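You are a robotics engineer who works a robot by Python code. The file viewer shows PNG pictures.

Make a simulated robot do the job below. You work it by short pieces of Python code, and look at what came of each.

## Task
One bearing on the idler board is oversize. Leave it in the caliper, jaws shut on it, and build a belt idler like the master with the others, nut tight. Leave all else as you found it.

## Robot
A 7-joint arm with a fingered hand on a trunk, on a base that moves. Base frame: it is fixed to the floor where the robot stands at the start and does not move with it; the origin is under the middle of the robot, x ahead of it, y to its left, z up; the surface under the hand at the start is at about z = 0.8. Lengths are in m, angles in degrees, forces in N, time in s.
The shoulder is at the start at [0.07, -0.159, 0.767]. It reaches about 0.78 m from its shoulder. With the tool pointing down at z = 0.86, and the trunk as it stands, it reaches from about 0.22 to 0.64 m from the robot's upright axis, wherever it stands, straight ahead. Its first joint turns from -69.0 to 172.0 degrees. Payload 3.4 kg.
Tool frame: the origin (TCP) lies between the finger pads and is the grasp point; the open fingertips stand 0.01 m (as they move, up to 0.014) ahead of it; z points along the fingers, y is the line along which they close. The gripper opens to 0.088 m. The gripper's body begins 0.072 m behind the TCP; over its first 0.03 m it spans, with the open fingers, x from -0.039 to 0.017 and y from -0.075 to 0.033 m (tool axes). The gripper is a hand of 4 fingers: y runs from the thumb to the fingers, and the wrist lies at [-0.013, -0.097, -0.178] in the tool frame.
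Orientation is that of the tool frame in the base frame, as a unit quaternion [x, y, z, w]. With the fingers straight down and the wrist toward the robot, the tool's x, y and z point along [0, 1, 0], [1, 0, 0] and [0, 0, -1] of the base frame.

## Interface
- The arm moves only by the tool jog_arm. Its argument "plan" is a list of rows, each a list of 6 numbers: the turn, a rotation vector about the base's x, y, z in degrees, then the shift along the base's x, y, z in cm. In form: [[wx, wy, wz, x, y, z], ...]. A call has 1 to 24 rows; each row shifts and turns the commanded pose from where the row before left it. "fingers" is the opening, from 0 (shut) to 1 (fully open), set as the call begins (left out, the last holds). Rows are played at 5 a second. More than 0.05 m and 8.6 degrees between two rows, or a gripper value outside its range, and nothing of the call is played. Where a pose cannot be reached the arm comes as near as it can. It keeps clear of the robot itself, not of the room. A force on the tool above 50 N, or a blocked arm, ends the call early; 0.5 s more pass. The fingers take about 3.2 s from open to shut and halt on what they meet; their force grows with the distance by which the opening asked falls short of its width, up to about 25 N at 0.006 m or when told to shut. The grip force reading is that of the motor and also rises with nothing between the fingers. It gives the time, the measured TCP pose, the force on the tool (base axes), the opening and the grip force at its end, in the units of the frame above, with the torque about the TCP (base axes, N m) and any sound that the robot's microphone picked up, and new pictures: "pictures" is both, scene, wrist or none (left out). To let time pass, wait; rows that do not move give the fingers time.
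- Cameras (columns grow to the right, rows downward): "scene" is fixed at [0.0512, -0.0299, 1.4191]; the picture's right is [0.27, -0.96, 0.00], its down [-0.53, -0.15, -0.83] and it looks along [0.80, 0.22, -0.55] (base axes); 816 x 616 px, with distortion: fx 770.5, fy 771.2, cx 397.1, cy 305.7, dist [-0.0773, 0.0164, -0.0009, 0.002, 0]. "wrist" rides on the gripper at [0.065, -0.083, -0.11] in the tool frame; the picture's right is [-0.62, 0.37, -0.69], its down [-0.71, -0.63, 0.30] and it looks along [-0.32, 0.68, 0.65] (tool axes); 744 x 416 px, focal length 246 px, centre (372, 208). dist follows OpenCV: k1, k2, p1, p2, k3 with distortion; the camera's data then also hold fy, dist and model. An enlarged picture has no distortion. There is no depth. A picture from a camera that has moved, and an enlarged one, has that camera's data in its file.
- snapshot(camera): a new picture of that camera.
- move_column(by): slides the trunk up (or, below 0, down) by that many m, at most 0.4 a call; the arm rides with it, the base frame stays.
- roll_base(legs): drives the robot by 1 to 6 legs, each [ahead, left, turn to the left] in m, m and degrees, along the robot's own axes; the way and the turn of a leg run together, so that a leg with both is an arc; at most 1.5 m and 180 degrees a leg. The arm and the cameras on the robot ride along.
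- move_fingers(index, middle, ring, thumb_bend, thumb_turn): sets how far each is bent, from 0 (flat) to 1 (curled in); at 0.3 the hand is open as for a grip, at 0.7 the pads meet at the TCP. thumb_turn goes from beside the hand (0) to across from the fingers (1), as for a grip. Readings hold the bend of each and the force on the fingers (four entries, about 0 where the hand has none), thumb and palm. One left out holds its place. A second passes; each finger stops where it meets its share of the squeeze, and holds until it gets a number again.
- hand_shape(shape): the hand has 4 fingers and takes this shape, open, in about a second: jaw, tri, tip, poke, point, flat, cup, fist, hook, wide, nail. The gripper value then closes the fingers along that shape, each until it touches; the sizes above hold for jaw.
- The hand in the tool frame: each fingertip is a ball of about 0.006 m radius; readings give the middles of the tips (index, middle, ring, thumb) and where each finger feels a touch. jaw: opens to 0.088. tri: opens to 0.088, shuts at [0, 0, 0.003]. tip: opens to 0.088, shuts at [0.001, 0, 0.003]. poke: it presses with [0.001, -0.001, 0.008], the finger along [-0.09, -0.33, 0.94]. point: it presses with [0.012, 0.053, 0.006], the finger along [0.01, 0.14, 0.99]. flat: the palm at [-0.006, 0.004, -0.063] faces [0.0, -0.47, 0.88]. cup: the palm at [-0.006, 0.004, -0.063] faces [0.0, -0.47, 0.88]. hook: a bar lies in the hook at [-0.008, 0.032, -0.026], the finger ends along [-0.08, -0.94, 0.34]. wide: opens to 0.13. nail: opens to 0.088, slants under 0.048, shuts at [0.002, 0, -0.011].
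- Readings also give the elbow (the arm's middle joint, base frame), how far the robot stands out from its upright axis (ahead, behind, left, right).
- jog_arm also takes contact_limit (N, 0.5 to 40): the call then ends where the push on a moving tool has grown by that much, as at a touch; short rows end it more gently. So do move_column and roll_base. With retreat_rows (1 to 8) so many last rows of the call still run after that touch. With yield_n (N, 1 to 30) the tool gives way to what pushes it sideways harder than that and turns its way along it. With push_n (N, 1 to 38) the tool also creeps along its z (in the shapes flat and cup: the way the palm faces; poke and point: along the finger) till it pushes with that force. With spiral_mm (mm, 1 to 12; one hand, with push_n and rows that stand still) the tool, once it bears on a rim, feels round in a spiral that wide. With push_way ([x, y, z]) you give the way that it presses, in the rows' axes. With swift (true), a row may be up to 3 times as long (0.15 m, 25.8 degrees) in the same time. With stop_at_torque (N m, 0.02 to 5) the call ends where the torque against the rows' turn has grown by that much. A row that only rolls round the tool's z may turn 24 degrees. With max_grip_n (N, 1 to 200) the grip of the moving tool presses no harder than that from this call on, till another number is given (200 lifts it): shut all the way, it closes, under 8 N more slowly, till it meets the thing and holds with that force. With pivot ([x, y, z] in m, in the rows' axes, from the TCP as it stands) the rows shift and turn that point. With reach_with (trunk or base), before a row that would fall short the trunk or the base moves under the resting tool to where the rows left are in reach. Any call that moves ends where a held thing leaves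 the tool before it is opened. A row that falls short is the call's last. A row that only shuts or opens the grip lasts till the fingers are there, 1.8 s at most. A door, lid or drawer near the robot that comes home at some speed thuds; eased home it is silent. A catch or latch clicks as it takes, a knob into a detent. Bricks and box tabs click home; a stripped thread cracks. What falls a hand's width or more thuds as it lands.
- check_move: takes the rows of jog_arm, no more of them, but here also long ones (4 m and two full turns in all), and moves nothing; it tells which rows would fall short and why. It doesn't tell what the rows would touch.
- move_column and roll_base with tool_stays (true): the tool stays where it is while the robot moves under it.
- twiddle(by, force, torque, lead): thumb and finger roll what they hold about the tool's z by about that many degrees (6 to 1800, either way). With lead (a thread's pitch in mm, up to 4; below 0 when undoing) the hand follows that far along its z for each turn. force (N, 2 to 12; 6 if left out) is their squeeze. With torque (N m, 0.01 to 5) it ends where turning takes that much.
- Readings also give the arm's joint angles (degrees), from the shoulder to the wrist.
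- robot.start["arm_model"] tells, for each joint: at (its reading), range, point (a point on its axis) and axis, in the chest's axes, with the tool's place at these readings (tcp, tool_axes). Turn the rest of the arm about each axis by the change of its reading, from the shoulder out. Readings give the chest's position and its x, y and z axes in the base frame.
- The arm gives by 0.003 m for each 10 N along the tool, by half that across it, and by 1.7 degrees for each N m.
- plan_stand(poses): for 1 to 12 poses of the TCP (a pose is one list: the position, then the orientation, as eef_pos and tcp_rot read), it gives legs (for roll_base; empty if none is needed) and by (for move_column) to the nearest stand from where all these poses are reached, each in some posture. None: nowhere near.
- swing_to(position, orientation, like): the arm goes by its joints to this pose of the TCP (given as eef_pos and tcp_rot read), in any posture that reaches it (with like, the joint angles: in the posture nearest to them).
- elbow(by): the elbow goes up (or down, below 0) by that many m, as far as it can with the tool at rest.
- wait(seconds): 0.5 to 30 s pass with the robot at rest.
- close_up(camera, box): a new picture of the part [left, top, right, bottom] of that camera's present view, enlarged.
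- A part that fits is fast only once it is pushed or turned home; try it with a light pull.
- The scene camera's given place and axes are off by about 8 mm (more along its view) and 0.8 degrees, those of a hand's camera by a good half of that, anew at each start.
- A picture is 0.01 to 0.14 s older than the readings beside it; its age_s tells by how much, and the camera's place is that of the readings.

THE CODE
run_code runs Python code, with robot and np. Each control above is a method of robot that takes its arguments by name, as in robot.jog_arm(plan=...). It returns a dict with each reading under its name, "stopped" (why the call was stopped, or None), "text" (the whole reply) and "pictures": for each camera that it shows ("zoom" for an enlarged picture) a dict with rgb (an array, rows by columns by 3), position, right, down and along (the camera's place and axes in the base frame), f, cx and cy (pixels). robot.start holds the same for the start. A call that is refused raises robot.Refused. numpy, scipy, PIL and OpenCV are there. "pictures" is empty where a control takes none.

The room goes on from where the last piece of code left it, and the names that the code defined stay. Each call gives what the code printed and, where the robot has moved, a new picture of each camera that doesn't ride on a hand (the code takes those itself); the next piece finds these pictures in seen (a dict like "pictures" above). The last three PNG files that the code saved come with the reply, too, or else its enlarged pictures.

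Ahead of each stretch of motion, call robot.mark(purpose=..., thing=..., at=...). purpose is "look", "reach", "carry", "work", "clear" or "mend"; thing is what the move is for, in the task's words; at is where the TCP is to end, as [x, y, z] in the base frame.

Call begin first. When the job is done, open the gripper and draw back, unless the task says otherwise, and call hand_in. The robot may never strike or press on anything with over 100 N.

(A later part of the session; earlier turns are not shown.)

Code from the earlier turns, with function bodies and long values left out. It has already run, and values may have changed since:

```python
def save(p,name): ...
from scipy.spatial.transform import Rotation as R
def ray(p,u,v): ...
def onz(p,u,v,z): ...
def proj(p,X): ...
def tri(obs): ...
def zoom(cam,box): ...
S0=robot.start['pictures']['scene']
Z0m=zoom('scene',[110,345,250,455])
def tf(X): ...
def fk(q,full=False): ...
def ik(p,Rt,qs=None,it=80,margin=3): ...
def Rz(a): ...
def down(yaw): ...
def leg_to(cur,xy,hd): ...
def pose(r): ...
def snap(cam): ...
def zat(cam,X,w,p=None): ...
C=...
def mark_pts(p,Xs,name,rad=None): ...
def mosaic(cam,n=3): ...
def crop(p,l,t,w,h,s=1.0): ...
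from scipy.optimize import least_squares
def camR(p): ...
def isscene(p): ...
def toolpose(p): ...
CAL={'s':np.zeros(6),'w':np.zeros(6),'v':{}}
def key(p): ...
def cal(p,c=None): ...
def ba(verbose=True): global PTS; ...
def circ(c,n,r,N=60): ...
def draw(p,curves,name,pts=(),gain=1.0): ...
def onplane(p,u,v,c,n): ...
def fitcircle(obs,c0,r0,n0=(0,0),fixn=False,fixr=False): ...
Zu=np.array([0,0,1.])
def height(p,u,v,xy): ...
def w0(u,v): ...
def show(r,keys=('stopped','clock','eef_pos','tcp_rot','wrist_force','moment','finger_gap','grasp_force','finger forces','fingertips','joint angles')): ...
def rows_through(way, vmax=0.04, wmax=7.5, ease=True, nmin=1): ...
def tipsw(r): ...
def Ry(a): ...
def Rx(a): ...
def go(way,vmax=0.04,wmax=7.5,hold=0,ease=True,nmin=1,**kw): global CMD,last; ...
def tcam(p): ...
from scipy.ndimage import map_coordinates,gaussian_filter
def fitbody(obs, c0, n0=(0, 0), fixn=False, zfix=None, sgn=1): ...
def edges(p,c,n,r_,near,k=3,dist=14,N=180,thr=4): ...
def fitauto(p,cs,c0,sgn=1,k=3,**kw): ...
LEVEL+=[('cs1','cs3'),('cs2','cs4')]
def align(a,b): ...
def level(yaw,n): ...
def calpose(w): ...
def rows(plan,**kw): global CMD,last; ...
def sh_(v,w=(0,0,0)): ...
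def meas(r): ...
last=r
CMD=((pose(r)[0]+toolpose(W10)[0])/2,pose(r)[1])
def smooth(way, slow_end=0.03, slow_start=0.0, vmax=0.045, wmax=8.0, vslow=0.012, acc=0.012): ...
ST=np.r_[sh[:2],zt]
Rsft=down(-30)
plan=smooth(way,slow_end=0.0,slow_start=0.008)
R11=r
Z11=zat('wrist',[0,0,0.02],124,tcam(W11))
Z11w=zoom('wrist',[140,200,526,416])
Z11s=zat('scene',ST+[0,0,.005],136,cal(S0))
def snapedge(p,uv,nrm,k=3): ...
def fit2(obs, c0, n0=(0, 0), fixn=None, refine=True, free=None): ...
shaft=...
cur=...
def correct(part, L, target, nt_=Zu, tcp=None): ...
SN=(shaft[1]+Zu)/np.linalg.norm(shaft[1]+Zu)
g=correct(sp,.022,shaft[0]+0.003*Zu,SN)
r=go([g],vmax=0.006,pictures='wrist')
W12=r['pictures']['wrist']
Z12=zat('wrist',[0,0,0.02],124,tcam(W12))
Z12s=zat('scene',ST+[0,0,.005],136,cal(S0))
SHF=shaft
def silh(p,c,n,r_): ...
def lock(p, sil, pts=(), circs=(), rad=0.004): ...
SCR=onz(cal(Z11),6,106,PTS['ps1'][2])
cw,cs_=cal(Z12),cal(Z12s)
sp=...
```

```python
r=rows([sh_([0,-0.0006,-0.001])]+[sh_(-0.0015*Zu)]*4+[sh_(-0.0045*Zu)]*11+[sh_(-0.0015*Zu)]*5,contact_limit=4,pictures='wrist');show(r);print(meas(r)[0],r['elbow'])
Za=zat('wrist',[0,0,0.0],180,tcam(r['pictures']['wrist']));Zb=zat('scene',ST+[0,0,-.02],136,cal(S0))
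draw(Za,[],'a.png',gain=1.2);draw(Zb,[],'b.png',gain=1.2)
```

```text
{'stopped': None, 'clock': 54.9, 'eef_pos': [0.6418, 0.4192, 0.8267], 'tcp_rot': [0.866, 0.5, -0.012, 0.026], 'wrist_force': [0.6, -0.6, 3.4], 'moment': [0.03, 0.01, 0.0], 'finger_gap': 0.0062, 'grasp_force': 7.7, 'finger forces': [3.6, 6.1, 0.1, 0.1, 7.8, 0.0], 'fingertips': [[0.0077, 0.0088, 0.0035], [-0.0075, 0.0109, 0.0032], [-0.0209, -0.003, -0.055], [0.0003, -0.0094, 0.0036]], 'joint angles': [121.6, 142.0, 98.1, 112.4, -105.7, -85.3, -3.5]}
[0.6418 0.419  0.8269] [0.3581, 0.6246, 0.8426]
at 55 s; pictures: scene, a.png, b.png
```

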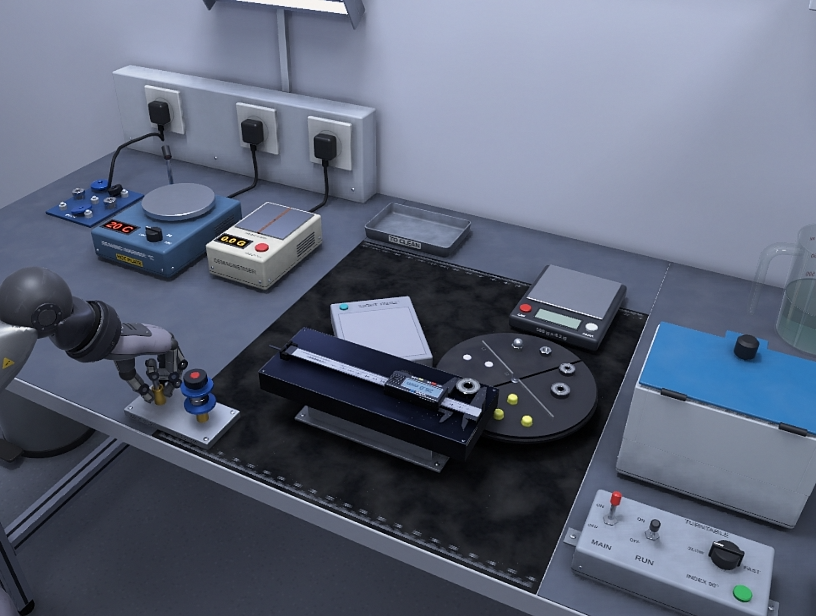

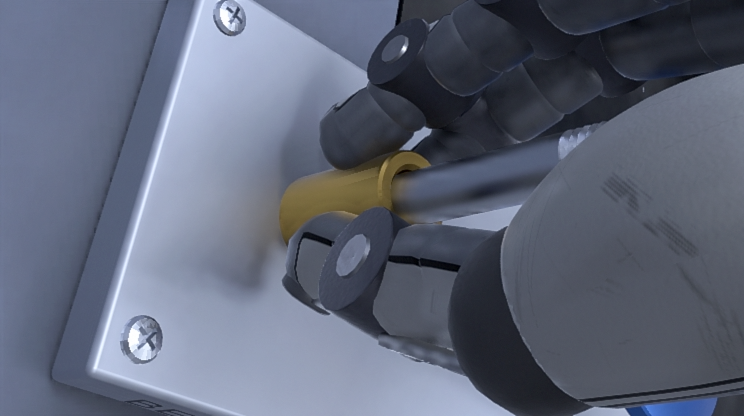

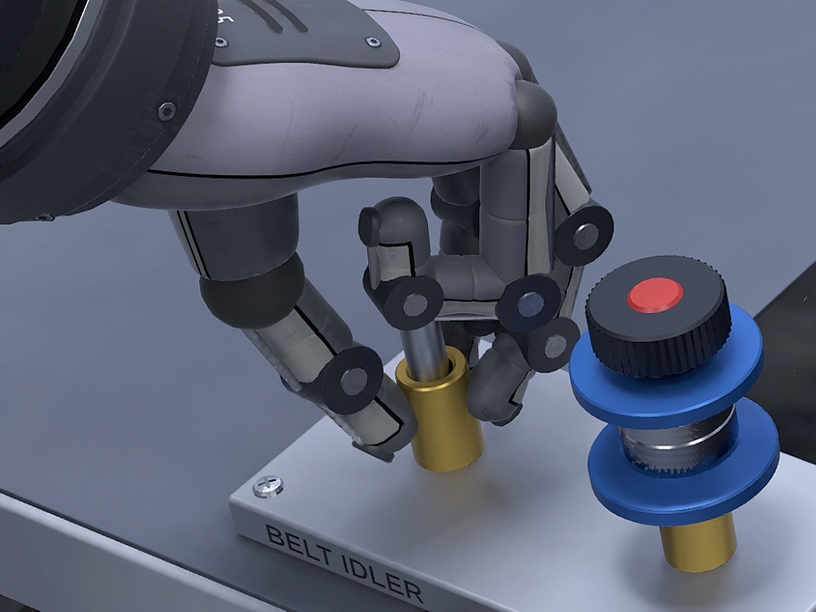

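```python
def chest(r): return np.array(r['chest position']),np.array(r['chest axes']).T
def sim(q,start,plan,r):
    cp,cR=chest(r);p,Rm=start;out=[]
    for row in plan:
        for _ in range(4):
            p=p+np.array(row[3:])/400;Rm=R.from_rotvec(np.radians(row[:3])/4).as_matrix()@Rm
            q,e=ik(cR.T@(p-cp),cR.T@Rm,q,margin=1)
        el=cR@fk(q,True)[2][3]+cp;out.append((q.copy(),e,tf(el)))
    return out
o=sim(np.array([125.7,45.5,52.5,94.7,-96.4,-53.5,55.0]),(np.array([1.0439,0.8433,0.8332]),down(0)),plan,last)
for q,e,el in o[::4]+o[-1:]: print(np.round(q),round(e,4),el)
print('actual',R11['joint angles'],tf(np.array(R11['elbow'])))
Rg=down(25);FL2=PTS['fl2'].copy();print(FL2)
tgt=FL2-0.0052*Zu-Rg@np.array([0,0,0.003])
p0=CMD[0].copy()
way=[(p0+[0,0,0.06],CMD[1]),(p0+[0.03,0.035,0.095],down(-26)),(tgt+[-0.12,-0.06,0.10],down(18)),(tgt+[-0.012,0,0.05],Rg)]
plan=smooth(way,slow_end=0.0,slow_start=0.01);print(len(plan),robot.check_move(plan=plan)['text'])
o=sim(np.array(last['joint angles']),CMD,plan,last)
for q,e,el in o[::2]+o[-1:]: print(np.round(q),round(e,4),el)
```

```text
[127.  45.  53.  94. -95. -55.  53.] 0.0 [0.5722 0.7829 1.0605]
[145.  64.  52. 109. -94. -72.  52.] 0.0 [0.5058 0.7049 1.0551]
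[ 161.   99.   58.  122. -104. -100.   39.] 0.0 [0.4295 0.644  0.9227]
[ 150.  117.   88.  117. -109. -114.   15.] 0.0001 [0.3685 0.6471 0.8564]
[ 144.  126.  102.  105. -115. -113.   -5.] 0.0 [0.3279 0.6553 0.8357]
[ 144.  126.  102.  105. -115. -113.   -5.] 0.0 [0.3279 0.6553 0.8357]
actual [117.3, 131.0, 111.0, 105.6, -100.0, -97.3, 0.6] [0.2628 0.6564 0.8826]
[1.1305 0.8226 0.8211]
19 every row is in reach
fingertips at the last pose, as now bent (base frame): [[1.123, 0.834, 0.866], [1.131, 0.821, 0.866], [1.123, 0.803, 0.924], [1.11, 0.82, 0.866]]
[ 121.  141.  100.  112. -105.  -87.   -3.] 0.0 [0.2337 0.6767 0.8478]
[ 118.  135.  108.  109. -102.  -93.   -2.] 0.0002 [0.2499 0.6617 0.869 ]
[117. 126. 110. 112. -96. -99.   7.] 0.0002 [0.2855 0.6449 0.8904]
[117. 118. 105. 117. -94. -95.  13.] 0.0002 [0.3209 0.6361 0.9053]
[115. 107. 101. 117. -93. -90.  19.] 0.0002 [0.3705 0.6328 0.9284]
[113.  94.  97. 113. -93. -84.  21.] 0.0002 [0.4302 0.6432 0.9543]
[110.  79.  95. 104. -92. -78.  20.] 0.0002 [0.4926 0.6722 0.9775]
[107.  63.  94.  90. -91. -73.  14.] 0.0 [0.5499 0.7205 0.9939]
[102.  49.  93.  72. -89. -67.   5.] 0.0 [0.5929 0.778  0.9914]
[ 99.  39.  93.  58. -87. -65.  -3.] 0.0001 [0.6131 0.8213 0.9866]
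[ 99.  39.  93.  58. -87. -65.  -3.] 0.0001 [0.6131 0.8213 0.9866]
at 55 s; pictures: scene
```

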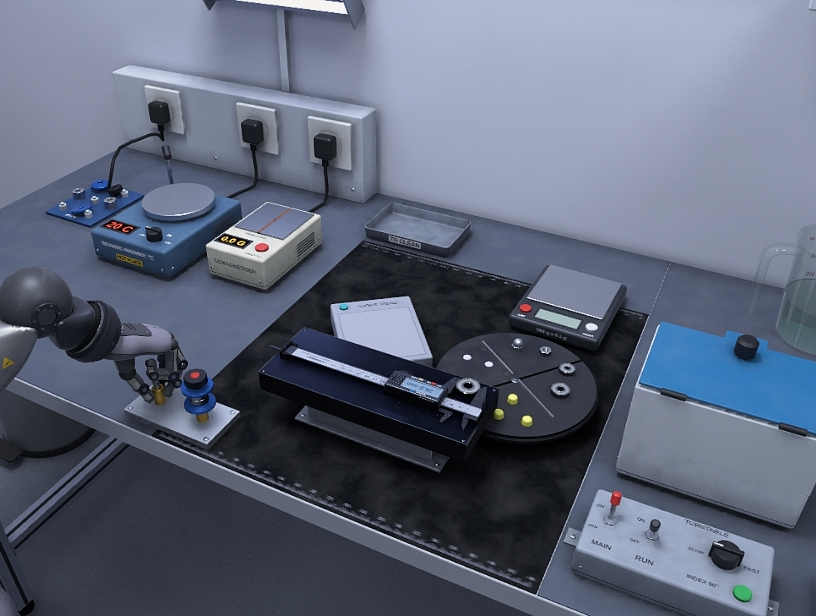

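```python
robot.mark(purpose='clear',thing='spacer',at=list(map(float,p0+[0,0,.06])))
r=rows([sh_(0.0004*Zu),sh_(0.0008*Zu),sh_(0.003*Zu),sh_(0.012*Zu),sh_(0.022*Zu),sh_(0.022*Zu)],fingers=0.5);print(r['stopped'],r['elbow'])
robot.mark(purpose='reach',thing='lower flange (cone up)',at=list(map(float,tgt)))
way=[(p0+[0.03,0.035,0.095],down(-26)),(tgt+[-0.12,-0.06,0.10],down(18)),(tgt+[-0.012,0,0.055],Rg),(tgt+[0,0,0.035],Rg),(tgt+[0,0,0.016],Rg)]
plan=smooth(way,slow_end=0.01);print(len(plan))
r=rows(plan,pictures='wrist');show(r);print(CMD[0],meas(r)[0],r['elbow']);print(tipsw(r)-FL2)
W13=r['pictures']['wrist'];R13=r
Z13=zat('wrist',[0,0,0.012],200,tcam(W13));Z13s=zat('scene',FL2+[0,0,.01],136,cal(S0))
draw(Z13,[circ(FL2-h*Zu,Zu,r_) for h,r_ in [(0,.005),(.004,.018),(.007,.018)]]+[circ(PTS['b1'],Zu,.011)],'a.png',gain=1.3);draw(Z13s,[],'b.png',gain=1.2)
draw(zat('scene',ST+[0,0,-.02],136,cal(S0)),[],'c.png')
```

```text
None [0.3734, 0.6014, 0.8665]
18
{'stopped': None, 'clock': 62.8, 'eef_pos': [1.1301, 0.8223, 0.8345], 'tcp_rot': [0.538, 0.843, 0.002, -0.001], 'wrist_force': [0.2, 0.1, -0.8], 'moment': [0.0, 0.02, -0.01], 'finger_gap': 0.0438, 'grasp_force': 0.0, 'finger forces': [0.1, 0.0, 0.0, 0.0, 0.1, 0.1], 'fingertips': [[0.0072, 0.0282, 0.0034], [-0.0073, 0.0284, 0.003], [-0.0208, -0.0066, -0.0464], [0.0004, -0.0288, 0.0024]], 'joint angles': [96.6, 38.0, 91.6, 55.3, -86.1, -60.5, -4.3]}
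[1.1305 0.8226 0.8349] [1.1308 0.8229 0.8343] [0.7692, 0.6951, 0.9752]
[[ 0.0222  0.0181  0.0101]
 [ 0.0285  0.0051  0.0104]
 [ 0.0024 -0.0221  0.0597]
 [-0.0267 -0.012   0.0109]]
at 63 s; pictures: scene, a.png, b.png, c.png
```

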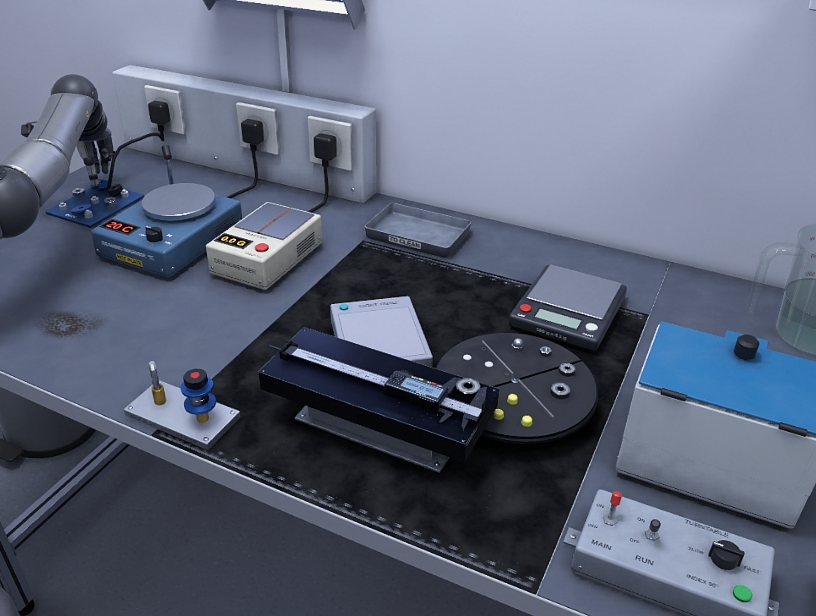

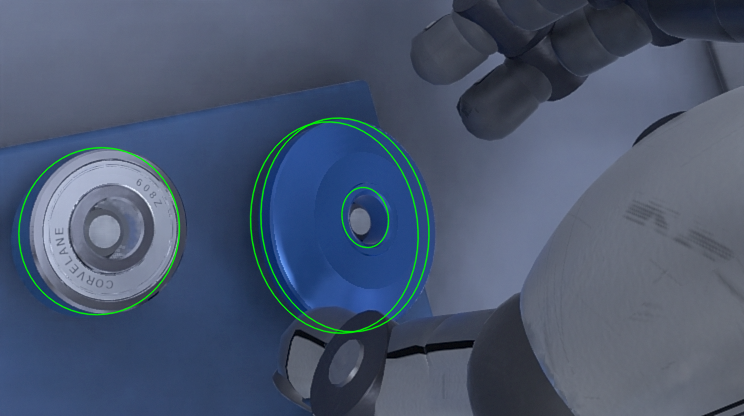

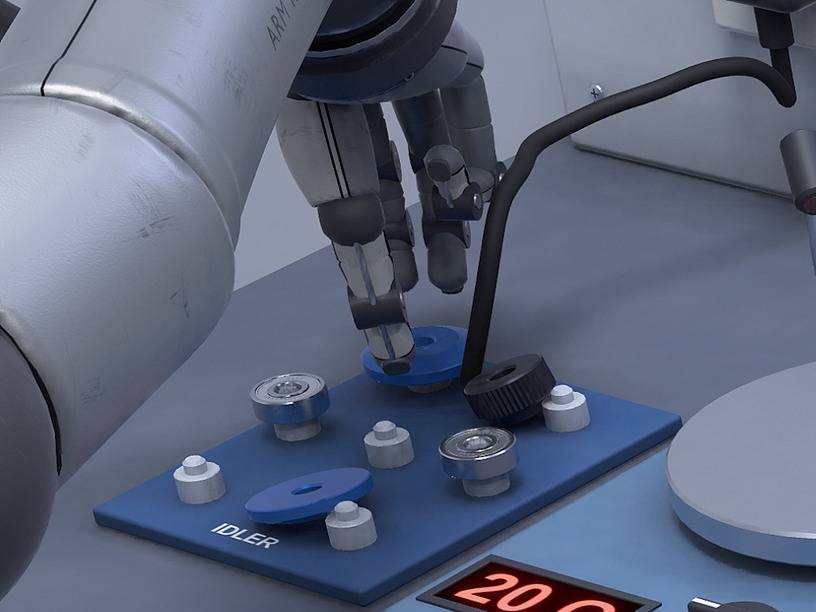

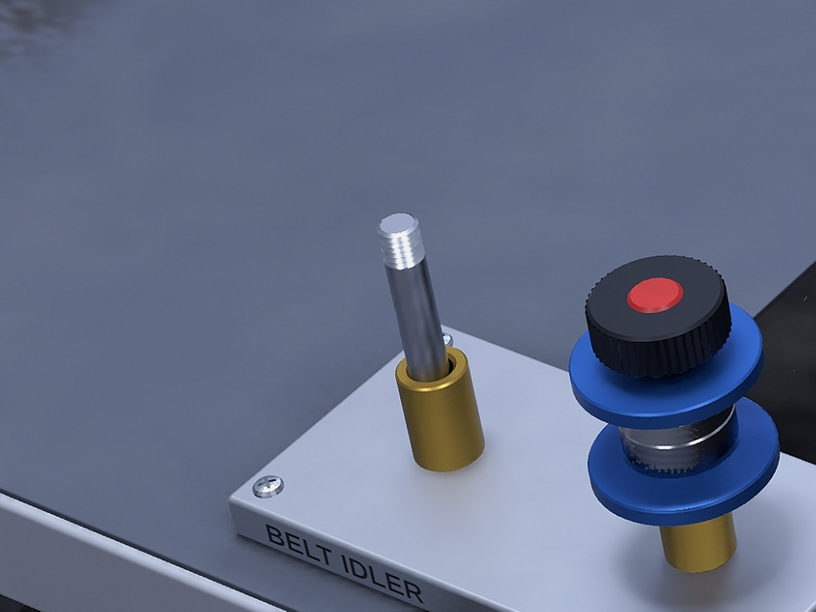

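```python
cw=cal(Z13);tp,tR=toolpose(W13)
fa=fit2([(cw,[(.0035,.018,[(262,200),(270,160),(266,255),(283,295)]),(0,.018,[(270,210),(279,165),(276,260),(345,118),(390,135),(425,185),(436,235),(425,290)])])],FL2-.004*Zu,fixn=300)
print('rim top centre - tcp',(fa[0]-tp)*1e3)
fb=fit2([(cw,[(.0005,.011,[(30,235),(45,185),(105,149),(160,170),(186,228),(165,290),(110,314),(55,290)])])],PTS['b1'],fixn=300)
print('b1 top - tcp',(fb[0]-tp)*1e3,'expected',(PTS['b1']-tp)*1e3, (FL2-tp)*1e3)
draw(Z13,[circ(fa[0]-h*Zu,Zu,r_) for h,r_ in [(-.0035,.005),(-.003,.0125),(0,.018),(.0035,.018)]],'a.png',gain=1.5)
zq=zat('wrist',FL2,124,cal(W13));draw(zq,[],'b.png',gain=1.5)
```

```text
fit [1132.08  821.81  816.95] [0.0005 0.0005 1.    ] tilt 0.04 rms 1.05 max 3.2 []
rim top centre - tcp [  0.6298  -1.7908 -17.1143]
fit [1090.76  840.58  820.89] [0.0002 0.0003 1.    ] tilt 0.02 rms 0.36 max 0.9 []
b1 top - tcp [-40.6896  16.9818 -13.1789] expected [-42.2014  17.6613 -12.8008] [ -0.9791  -1.0073 -12.9456]
at 63 s; pictures: a.png, b.png
```

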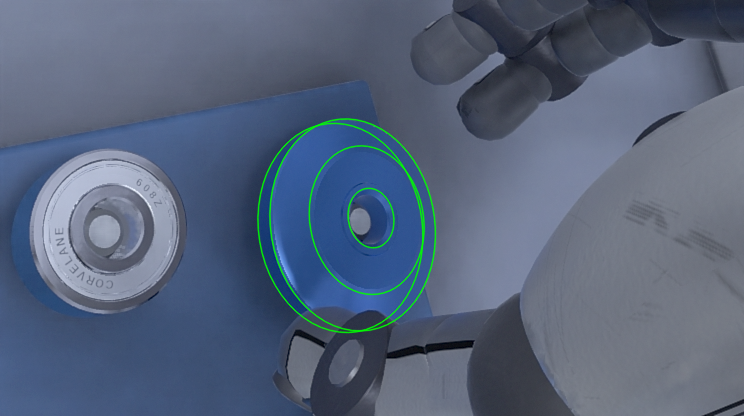

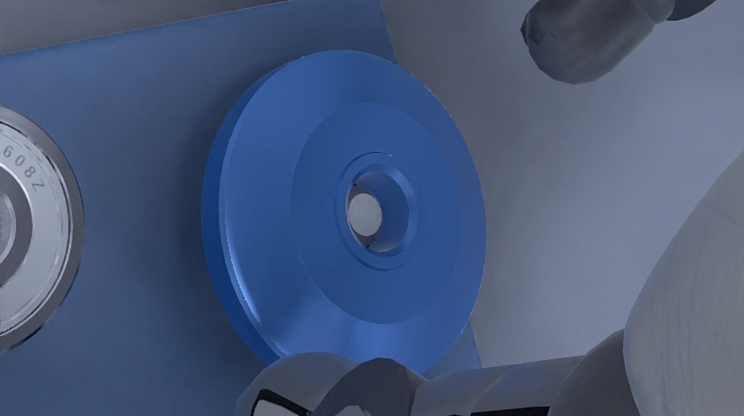

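```python
r=go([(CMD[0]+[0.0006,-0.0017,-0.0158],CMD[1])],vmax=0.007);show(r)
r=rows([[0]*6],fingers=0,max_grip_n=8,pictures='wrist');show(r);print(r.get('touch'))
W14=r['pictures']['wrist']
Z14=zat('wrist',[0,0,0.002],160,tcam(W14));draw(Z14,[],'a.png',gain=1.5)
draw(zat('scene',FL2+[0,0,.01],136,cal(S0)),[],'b.png',gain=1.2)
```

```text
{'stopped': None, 'clock': 64.0, 'eef_pos': [1.1306, 0.8204, 0.8184], 'tcp_rot': [0.538, 0.843, 0.002, -0.001], 'wrist_force': [-0.2, -0.5, -0.3], 'moment': [0.02, 0.03, 0.01], 'finger_gap': 0.0438, 'grasp_force': 0.0, 'finger forces': [0.1, 0.0, 0.1, 0.0, 0.1, 0.0], 'fingertips': [[0.0072, 0.0282, 0.0034], [-0.0073, 0.0284, 0.003], [-0.0208, -0.0066, -0.0464], [0.0004, -0.0288, 0.0024]], 'joint angles': [95.3, 38.6, 90.8, 55.9, -86.0, -58.7, -4.4]}
{'stopped': None, 'clock': 65.7, 'eef_pos': [1.1303, 0.8202, 0.8182], 'tcp_rot': [0.538, 0.843, 0.002, -0.001], 'wrist_force': [0.3, 0.8, -0.1], 'moment': [-0.02, 0.0, -0.01], 'finger_gap': 0.0296, 'grasp_force': 8.4, 'finger forces': [3.5, 4.2, 0.0, 0.0, 7.5, 0.0], 'fingertips': [[0.0064, 0.0213, 0.0028], [-0.0078, 0.0199, 0.0029], [-0.0214, -0.0057, -0.052], [0.0003, -0.0225, 0.0033]], 'joint angles': [95.3, 38.7, 90.8, 56.1, -86.1, -58.6, -4.3]}
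[[0.0067, 0.0175, 0.0033], [-0.0059, 0.0163, 0.003], None, [0.0012, -0.0175, 0.0029]]
at 66 s; pictures: scene, a.png, b.png
```

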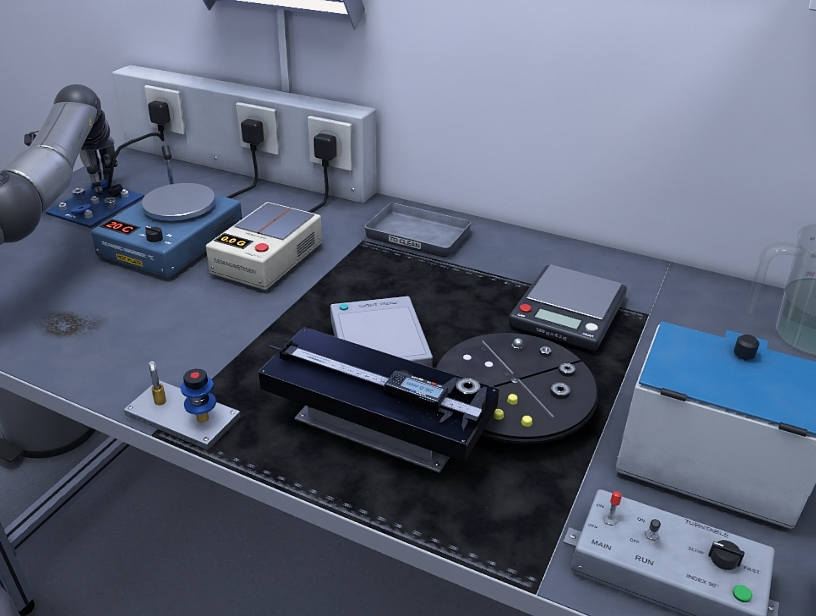

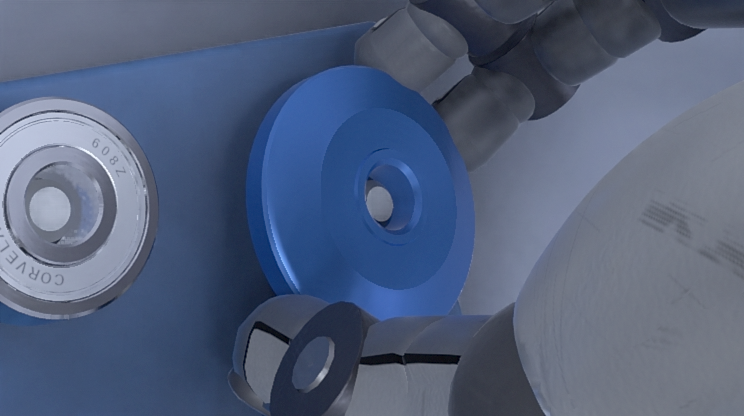

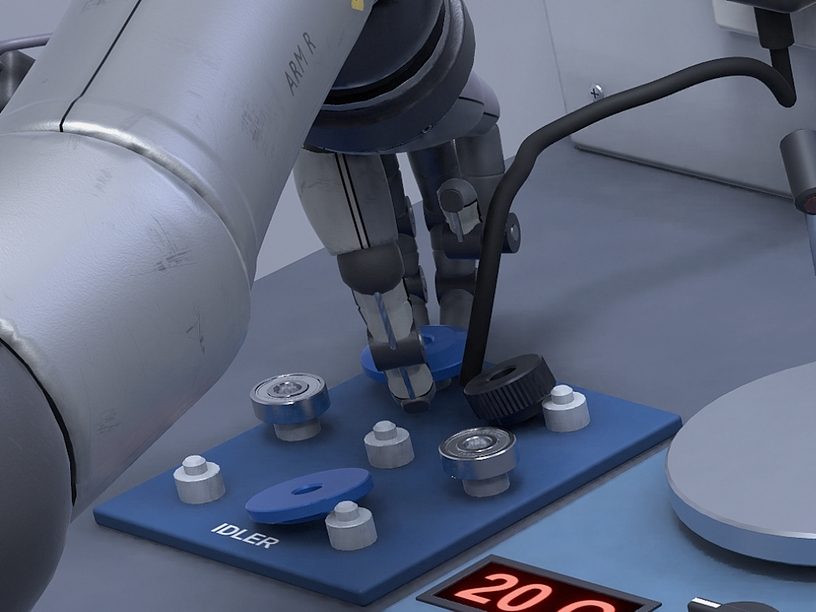

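```python
ST=SHF[0]
robot.mark(purpose='carry',thing='lower flange onto the idler shaft',at=[float(ST[0]),float(ST[1]),0.838])
p0=CMD[0].copy();hov=ST+[0,0.0005,0.013]
way=[(p0+[0,0,0.018],CMD[1]),(p0+[-0.03,0,0.055],down(23)),(p0+[-0.12,-0.06,0.10],down(16)),(hov+[0.06,0.06,0.035],down(-26)),(hov+[0.008,0.008,0.012],Rsft),(hov,Rsft)]
plan=smooth(way,slow_end=0.005,slow_start=0.008,vslow=0.009);print(len(plan),robot.check_move(plan=plan)['text'])
r=rows(plan,pictures='wrist');show(r);print(r.get('touch'),r['elbow']);print(CMD[0],meas(r)[0])
def views(r):
    W=r['pictures']['wrist']
    a=zoom('wrist',[272,235,432,325]);b=zoom('scene',[87,310,223,413]);draw(a,[],'a.png',gain=1.3);draw(b,[],'b.png',gain=1.3);return a,b
Za,Zb=views(r)
```

```text
20 every row is in reach
fingertips at the last pose, as now bent (base frame): [[0.664, 0.413, 0.879], [0.655, 0.401, 0.879], [0.626, 0.403, 0.934], [0.623, 0.429, 0.879]]
{'stopped': None, 'clock': 71.2, 'eef_pos': [0.6419, 0.4177, 0.8819], 'tcp_rot': [0.866, 0.5, -0.002, -0.001], 'wrist_force': [-0.1, -0.2, 0.3], 'moment': [0.03, 0.0, -0.04], 'finger_gap': 0.0307, 'grasp_force': 7.6, 'finger forces': [3.7, 4.5, 0.0, 0.0, 7.7, 0.1], 'fingertips': [[0.0064, 0.0213, 0.0028], [-0.0078, 0.0199, 0.0029], [-0.0212, -0.005, -0.0546], [-0.0006, -0.0223, 0.0023]], 'joint angles': [118.9, 133.9, 107.3, 106.1, -101.2, -94.6, -1.7]}
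[[0.0064, 0.0168, 0.0032], [-0.0068, 0.0173, 0.0032], None, [0.0016, -0.0173, 0.0007]] [0.3798, 0.5999, 0.8709]
[0.6424 0.4176 0.8826] [0.642  0.4175 0.8825]
at 71 s; pictures: scene, a.png, b.png
```

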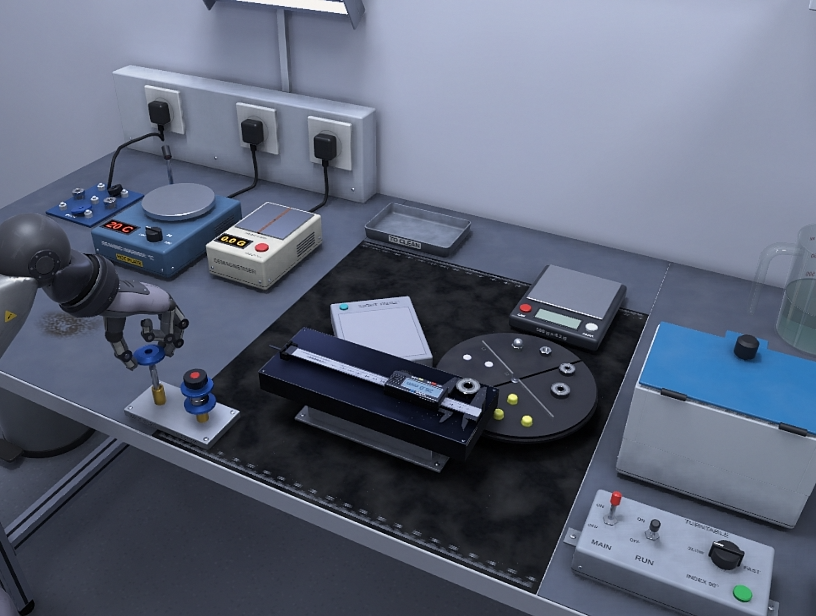

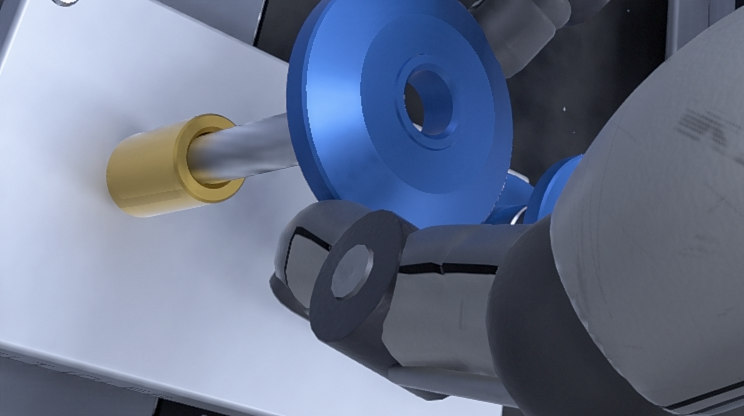

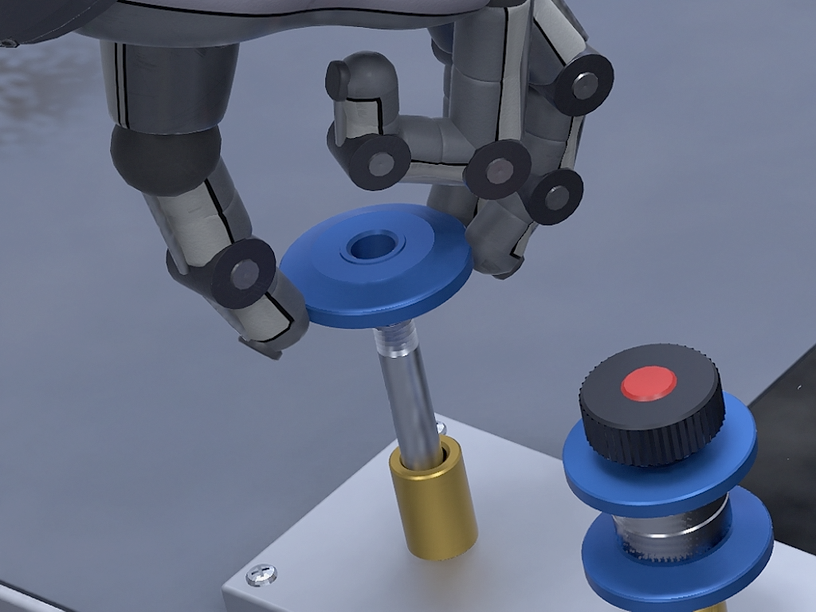

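```python
lock(Za,[(215,133),(250,123),(280,115),(222,181),(255,174),(288,167)],circs=[(.058,.007,[(107,178),(112,152),(115,203)])])
cw,cs_=cal(Za),cal(Zb)
fl=fit2([(cw,[(.0066,.018,[(286,105),(291,55),(306,20),(294,155),(312,192)]),(.004,.018,[(300,100),(306,50),(308,155),(490,45),(508,95),(512,140),(500,195)]),(.0007,.00415,[(425,69),(453,110),(437,135),(443,80)])]),
 (cs_,[(.004,.018,[(290,246),(320,222),(360,207),(400,204),(440,212),(465,230)]),(.0066,.018,[(320,325),(355,329),(395,324),(435,308),(462,286)]),(.0007,.00415,[(351,249),(372,235),(395,243)])])],CMD[0]+[0,0,.003])
print('bottom-shaft',(fl[0]-.007*fl[1]-ST)*1e3)
cur=[circ(fl[0]-h*fl[1],fl[1],r_) for h,r_ in [(0.0007,.00415),(.004,.018),(.0066,.018)]]
draw(cw,cur,'a.png',gain=1.3);draw(cs_,cur,'b.png',gain=1.3)
```

```text
lock [-0.3894  0.8909 -0.0188] [ 0.0336  0.042  -0.0044] res [ 1.3  0.   1.  -0.5 -1.1 -0.2  0.3 -0.6  0.1]
fit [642.18 418.34 885.91] [0.0009 0.0066 1.    ] tilt 0.38 rms 1.3 max 2.4 []
bottom-shaft [-0.2064  1.1685  9.3212]
at 71 s; pictures: a.png, b.png
```

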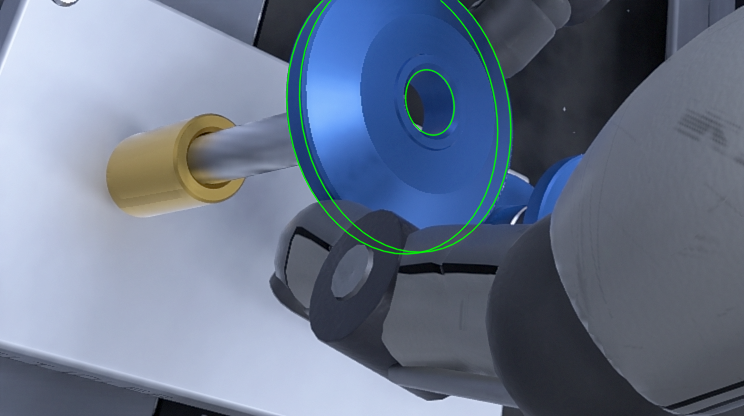

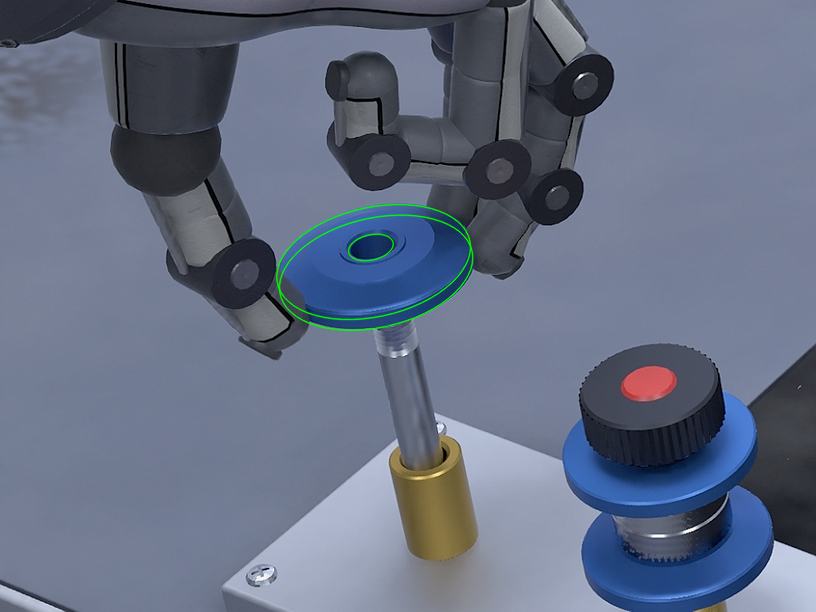

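```python
r=rows([sh_([0.0001,-0.0009,-0.003]),sh_(-0.003*Zu)]+[sh_(-0.0016*Zu)]*5+[sh_(-0.004*Zu)]*7+[sh_(-0.0012*Zu)]*4,contact_limit=3,pictures='wrist');show(r);print(r.get('touch'),CMD[0],meas(r)[0])
def views(r):
    a=zoom('wrist',[262,215,422,305]);b=zoom('scene',[87,310,223,413]);draw(a,[],'a.png',gain=1.3);draw(b,[],'b.png',gain=1.3);return a,b
Za,Zb=views(r)
```

```text
{'stopped': "stopped in row 9: the force on the tool changed by as much as was asked; the commanded pose now lies on the row's line, as far along as the tool got", 'clock': 73.4, 'eef_pos': [0.6418, 0.4184, 0.8706], 'tcp_rot': [0.866, 0.5, -0.002, 0.0], 'wrist_force': [-0.9, 0.5, 0.0], 'moment': [-0.01, 0.0, -0.01], 'finger_gap': 0.0307, 'grasp_force': 7.9, 'finger forces': [3.5, 5.0, 0.0, 0.0, 7.8, 0.0], 'fingertips': [[0.0064, 0.0213, 0.0028], [-0.0078, 0.0199, 0.0029], [-0.0212, -0.005, -0.0546], [-0.0006, -0.0223, 0.0023]], 'joint angles': [119.2, 135.5, 105.2, 107.1, -101.5, -92.7, -1.9]}
[[0.0057, 0.0174, 0.0031], [-0.0054, 0.017, 0.0035], None, [-0.0002, -0.0171, 0.0016]] [0.6418 0.4184 0.8706] [0.6421 0.4186 0.8705]
at 73 s; pictures: scene, a.png, b.png
```

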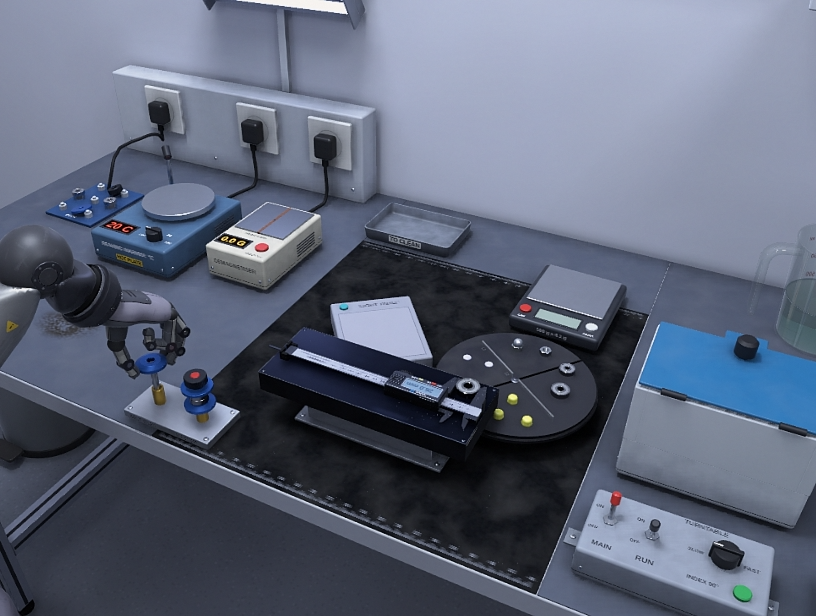

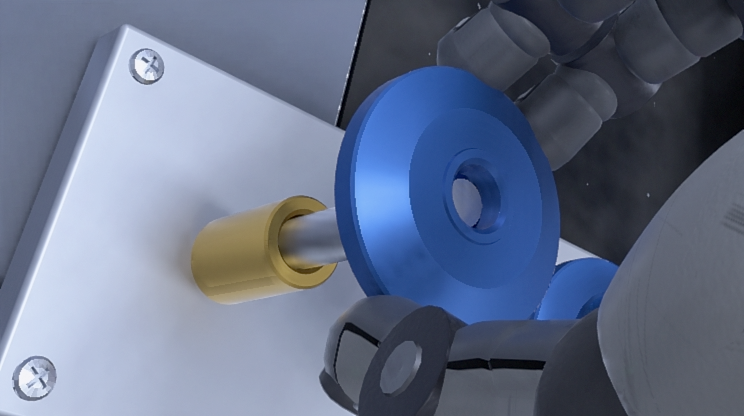

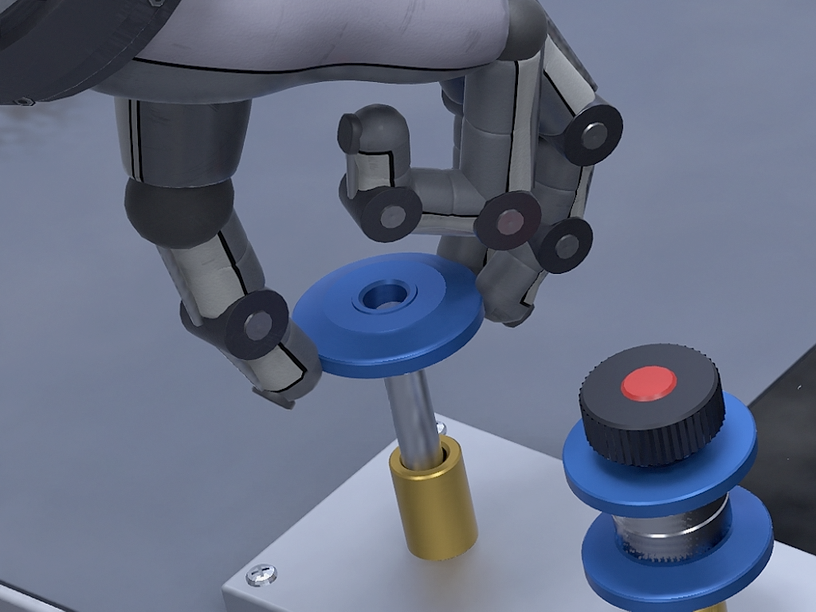

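```python
lock(Za,[(305,215),(328,209),(312,265),(338,261)],pts=[(SCR,147,65),(PTS['ps1'],36,378)],circs=[(.058,.007,[(191,260),(197,234),(200,287)])])
cw,cs_=cal(Za),cal(Zb)
fl=fit2([(cw,[(.0066,.018,[(335,195),(340,150),(356,110),(342,245),(360,283)]),(.004,.018,[(348,195),(354,145),(356,245),(440,67),(485,82),(538,137),(556,187),(560,232),(548,287)]),(.0007,.00415,[(473,163),(501,203),(485,228),(491,173)])]),
 (cs_,[(.004,.018,[(302,296),(332,272),(372,256),(412,253),(450,261),(475,279)]),(.0066,.018,[(333,374),(367,378),(407,373),(447,357),(473,335)]),(.0007,.00415,[(363,299),(384,285),(407,293)])])],CMD[0]+[0,0,.003])
print('bottom-shaft',(fl[0]-.007*fl[1]-ST)*1e3)
cur=[circ(fl[0]-h*fl[1],fl[1],r_) for h,r_ in [(0.0007,.00415),(.004,.018),(.0066,.018)]]+[circ(ST,Zu,.0031)]
draw(crop(cw,400,140,186,104,4),cur,'a.png',gain=1.3);draw(crop(cs_,280,230,220,165,3.6),cur,'b.png',gain=1.3)
```

```text
lock [-0.2009 -0.7119 -0.1287] [-0.0236 -0.0179 -0.1298] res [ 0.9  0.5 -1.4 -0.6  2.   0.2  0.1 -1.4  1.  -0.3  1.9]
fit [642.35 418.16 873.74] [0.0142 0.0025 0.9999] tilt 0.83 rms 1.18 max 3.0 []
bottom-shaft [-0.136  1.02  -2.851]
at 73 s; pictures: a.png, b.png
```

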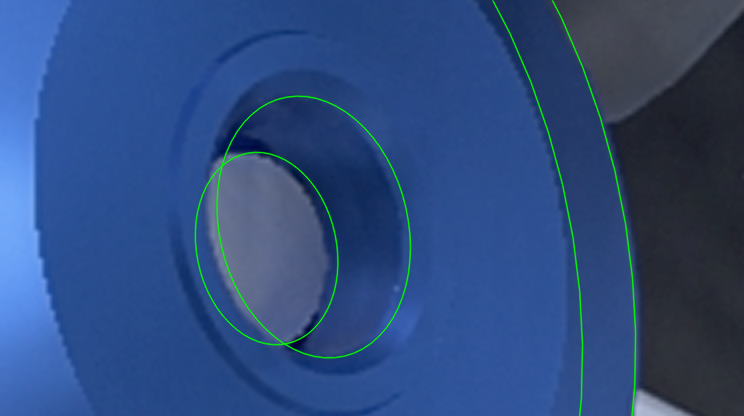

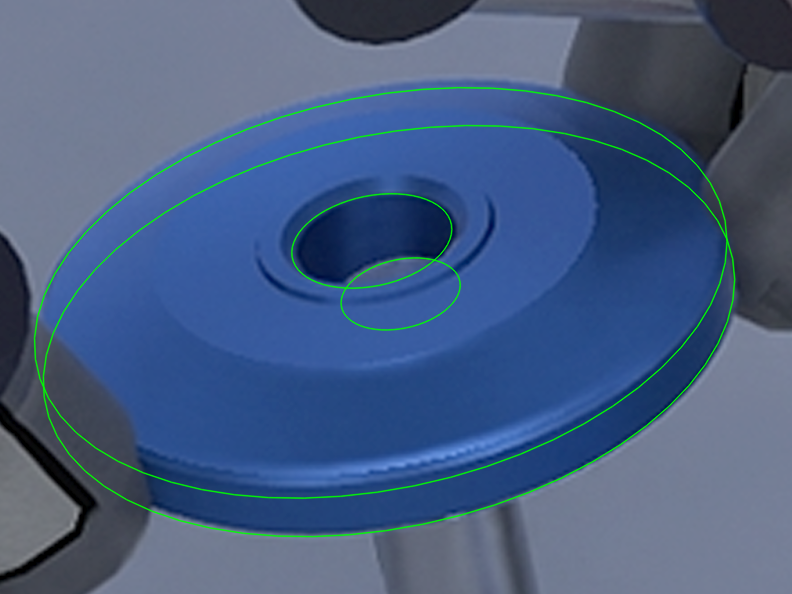

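```python
r=rows([sh_([0.0001,-0.0007,-0.001])]+[sh_(-0.002*Zu)]*3+[sh_(-0.004*Zu)]*6+[sh_(-0.0012*Zu)]*4,contact_limit=4,pictures='wrist');show(r);print(r.get('touch'),CMD[0],meas(r)[0])
Za,Zb=views(r)
```

```text
{'stopped': None, 'clock': 76.5, 'eef_pos': [0.6425, 0.4171, 0.8357], 'tcp_rot': [0.865, 0.501, -0.002, 0.0], 'wrist_force': [1.0, -0.2, 2.3], 'moment': [0.02, 0.0, -0.04], 'finger_gap': 0.0292, 'grasp_force': 7.6, 'finger forces': [3.8, 4.7, 0.0, 0.0, 7.4, 0.0], 'fingertips': [[0.0074, 0.0205, 0.0034], [-0.0085, 0.0202, 0.005], [-0.0212, -0.005, -0.0546], [0.0004, -0.0231, 0.0021]], 'joint angles': [120.2, 139.3, 99.6, 108.8, -102.9, -87.6, -3.2]}
[[0.005, 0.0171, 0.0025], [-0.0065, 0.0162, 0.004], None, [0.0006, -0.0186, 0.0021]] [0.6419 0.4177 0.8348] [0.643  0.4169 0.8356]
at 77 s; pictures: scene, a.png, b.png
```

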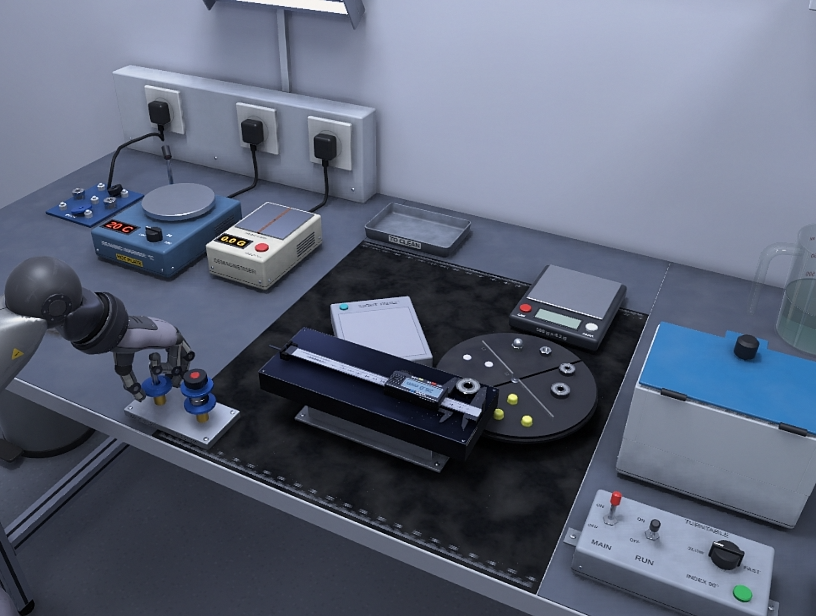

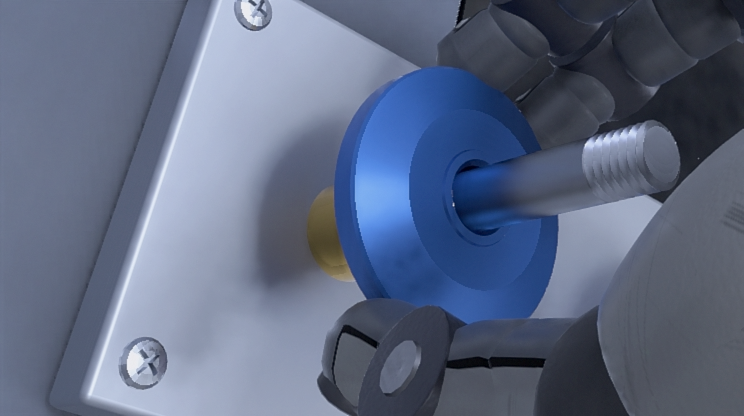

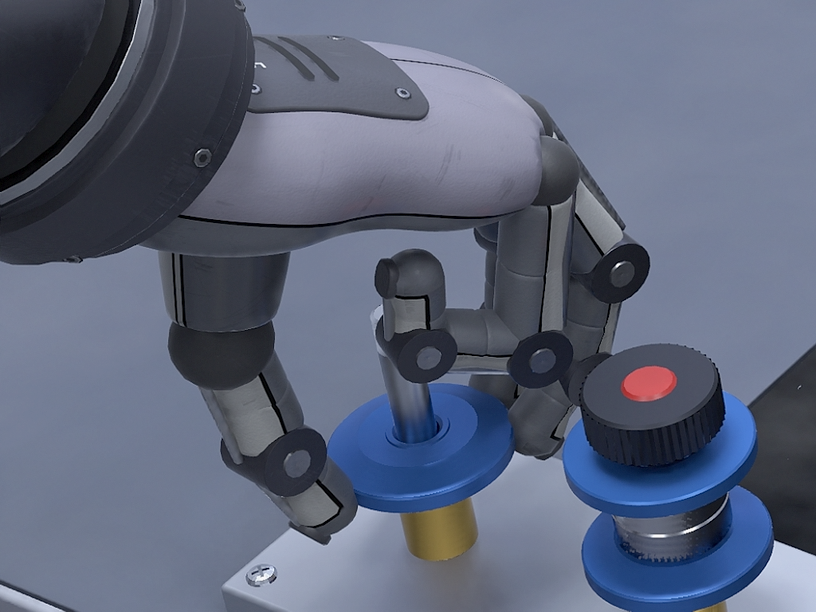

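```python
def release_and_fetch(thing_now,open_now,thing,tgt,Rg,opening,zclear=0.887,stop_above=0.0):
    global CMD
    m=meas(last);CMD=(np.r_[(CMD[0][:2]+m[0][:2])/2,CMD[0][2]],CMD[1]);p0=CMD[0].copy();dz=zclear-p0[2]
    robot.mark(purpose='clear',thing=thing_now,at=list(map(float,p0+dz*Zu)))
    st=[0.0003,0.0006,0.003,0.010];rest=dz-sum(st);k=max(1,int(np.ceil(rest/0.022)))
    r=rows([sh_(s*Zu) for s in st+[rest/k]*k],fingers=open_now);print(r['stopped'],r['finger forces'])
    if r['stopped'] or max(r['finger forces'])>1: return r
    robot.mark(purpose='reach',thing=thing,at=list(map(float,tgt)))
    mid=R.from_matrix([down(-26),Rg]).mean(weights=[.15,.85]).as_matrix()
    way=[(np.r_[p0[:2]+[0.03,0.035],0.915],down(-26)),(tgt+[-0.10,-0.06,0.09],mid),(tgt+[-0.012,-0.004,0.045],Rg),(tgt+[0,0,0.025],Rg),(tgt+[0,0,stop_above],Rg)]
    plan=smooth(way,slow_end=0.012,vslow=0.010);t=robot.check_move(plan=plan)['text'];print(len(plan),t[:40])
    assert t.startswith('every row')
    r=rows(plan,fingers=opening,pictures='wrist');show(r);print(CMD[0],meas(r)[0],r['elbow']);return r
B1=PTS['b1']+[0.0005,-0.0008,0];Rg=down(5)
r=release_and_fetch('lower flange',0.47,'first 608 bearing',B1+0.0005*Zu,Rg,0.35)
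Wn=r['pictures']['wrist'];Za=zoom('wrist',[292,222,416,292]);draw(tcam(Za),[circ([0,0,.001],Zu,.011)],'a.png',gain=1.4)
draw(zat('scene',B1+[0,0,.01],136,cal(S0)),[],'b.png',gain=1.2);draw(zoom('scene',[110,345,250,451]),[],'c.png')
```

```text
None [0.0, 0.0, 0.0, 0.1, 0.1, 0.0]
19 every row is in reach
fingertips at the 
{'stopped': None, 'clock': 84.2, 'eef_pos': [1.0899, 0.8386, 0.8217], 'tcp_rot': [0.677, 0.736, 0.003, -0.003], 'wrist_force': [-0.1, -0.2, -0.4], 'moment': [-0.02, -0.02, -0.02], 'finger_gap': 0.0317, 'grasp_force': 0.1, 'finger forces': [0.1, 0.0, 0.0, 0.1, 0.0, 0.0], 'fingertips': [[0.007, 0.0208, 0.0032], [-0.0086, 0.0215, 0.0025], [-0.0207, -0.0063, -0.0461], [-0.0004, -0.0222, 0.0015]], 'joint angles': [97.8, 45.9, 87.7, 80.2, -106.7, -63.3, 37.9]}
[1.0898 0.8405 0.8218] [1.0897 0.8395 0.822 ] [0.7438, 0.6644, 0.9768]
at 84 s; pictures: scene, a.png, b.png, c.png
```

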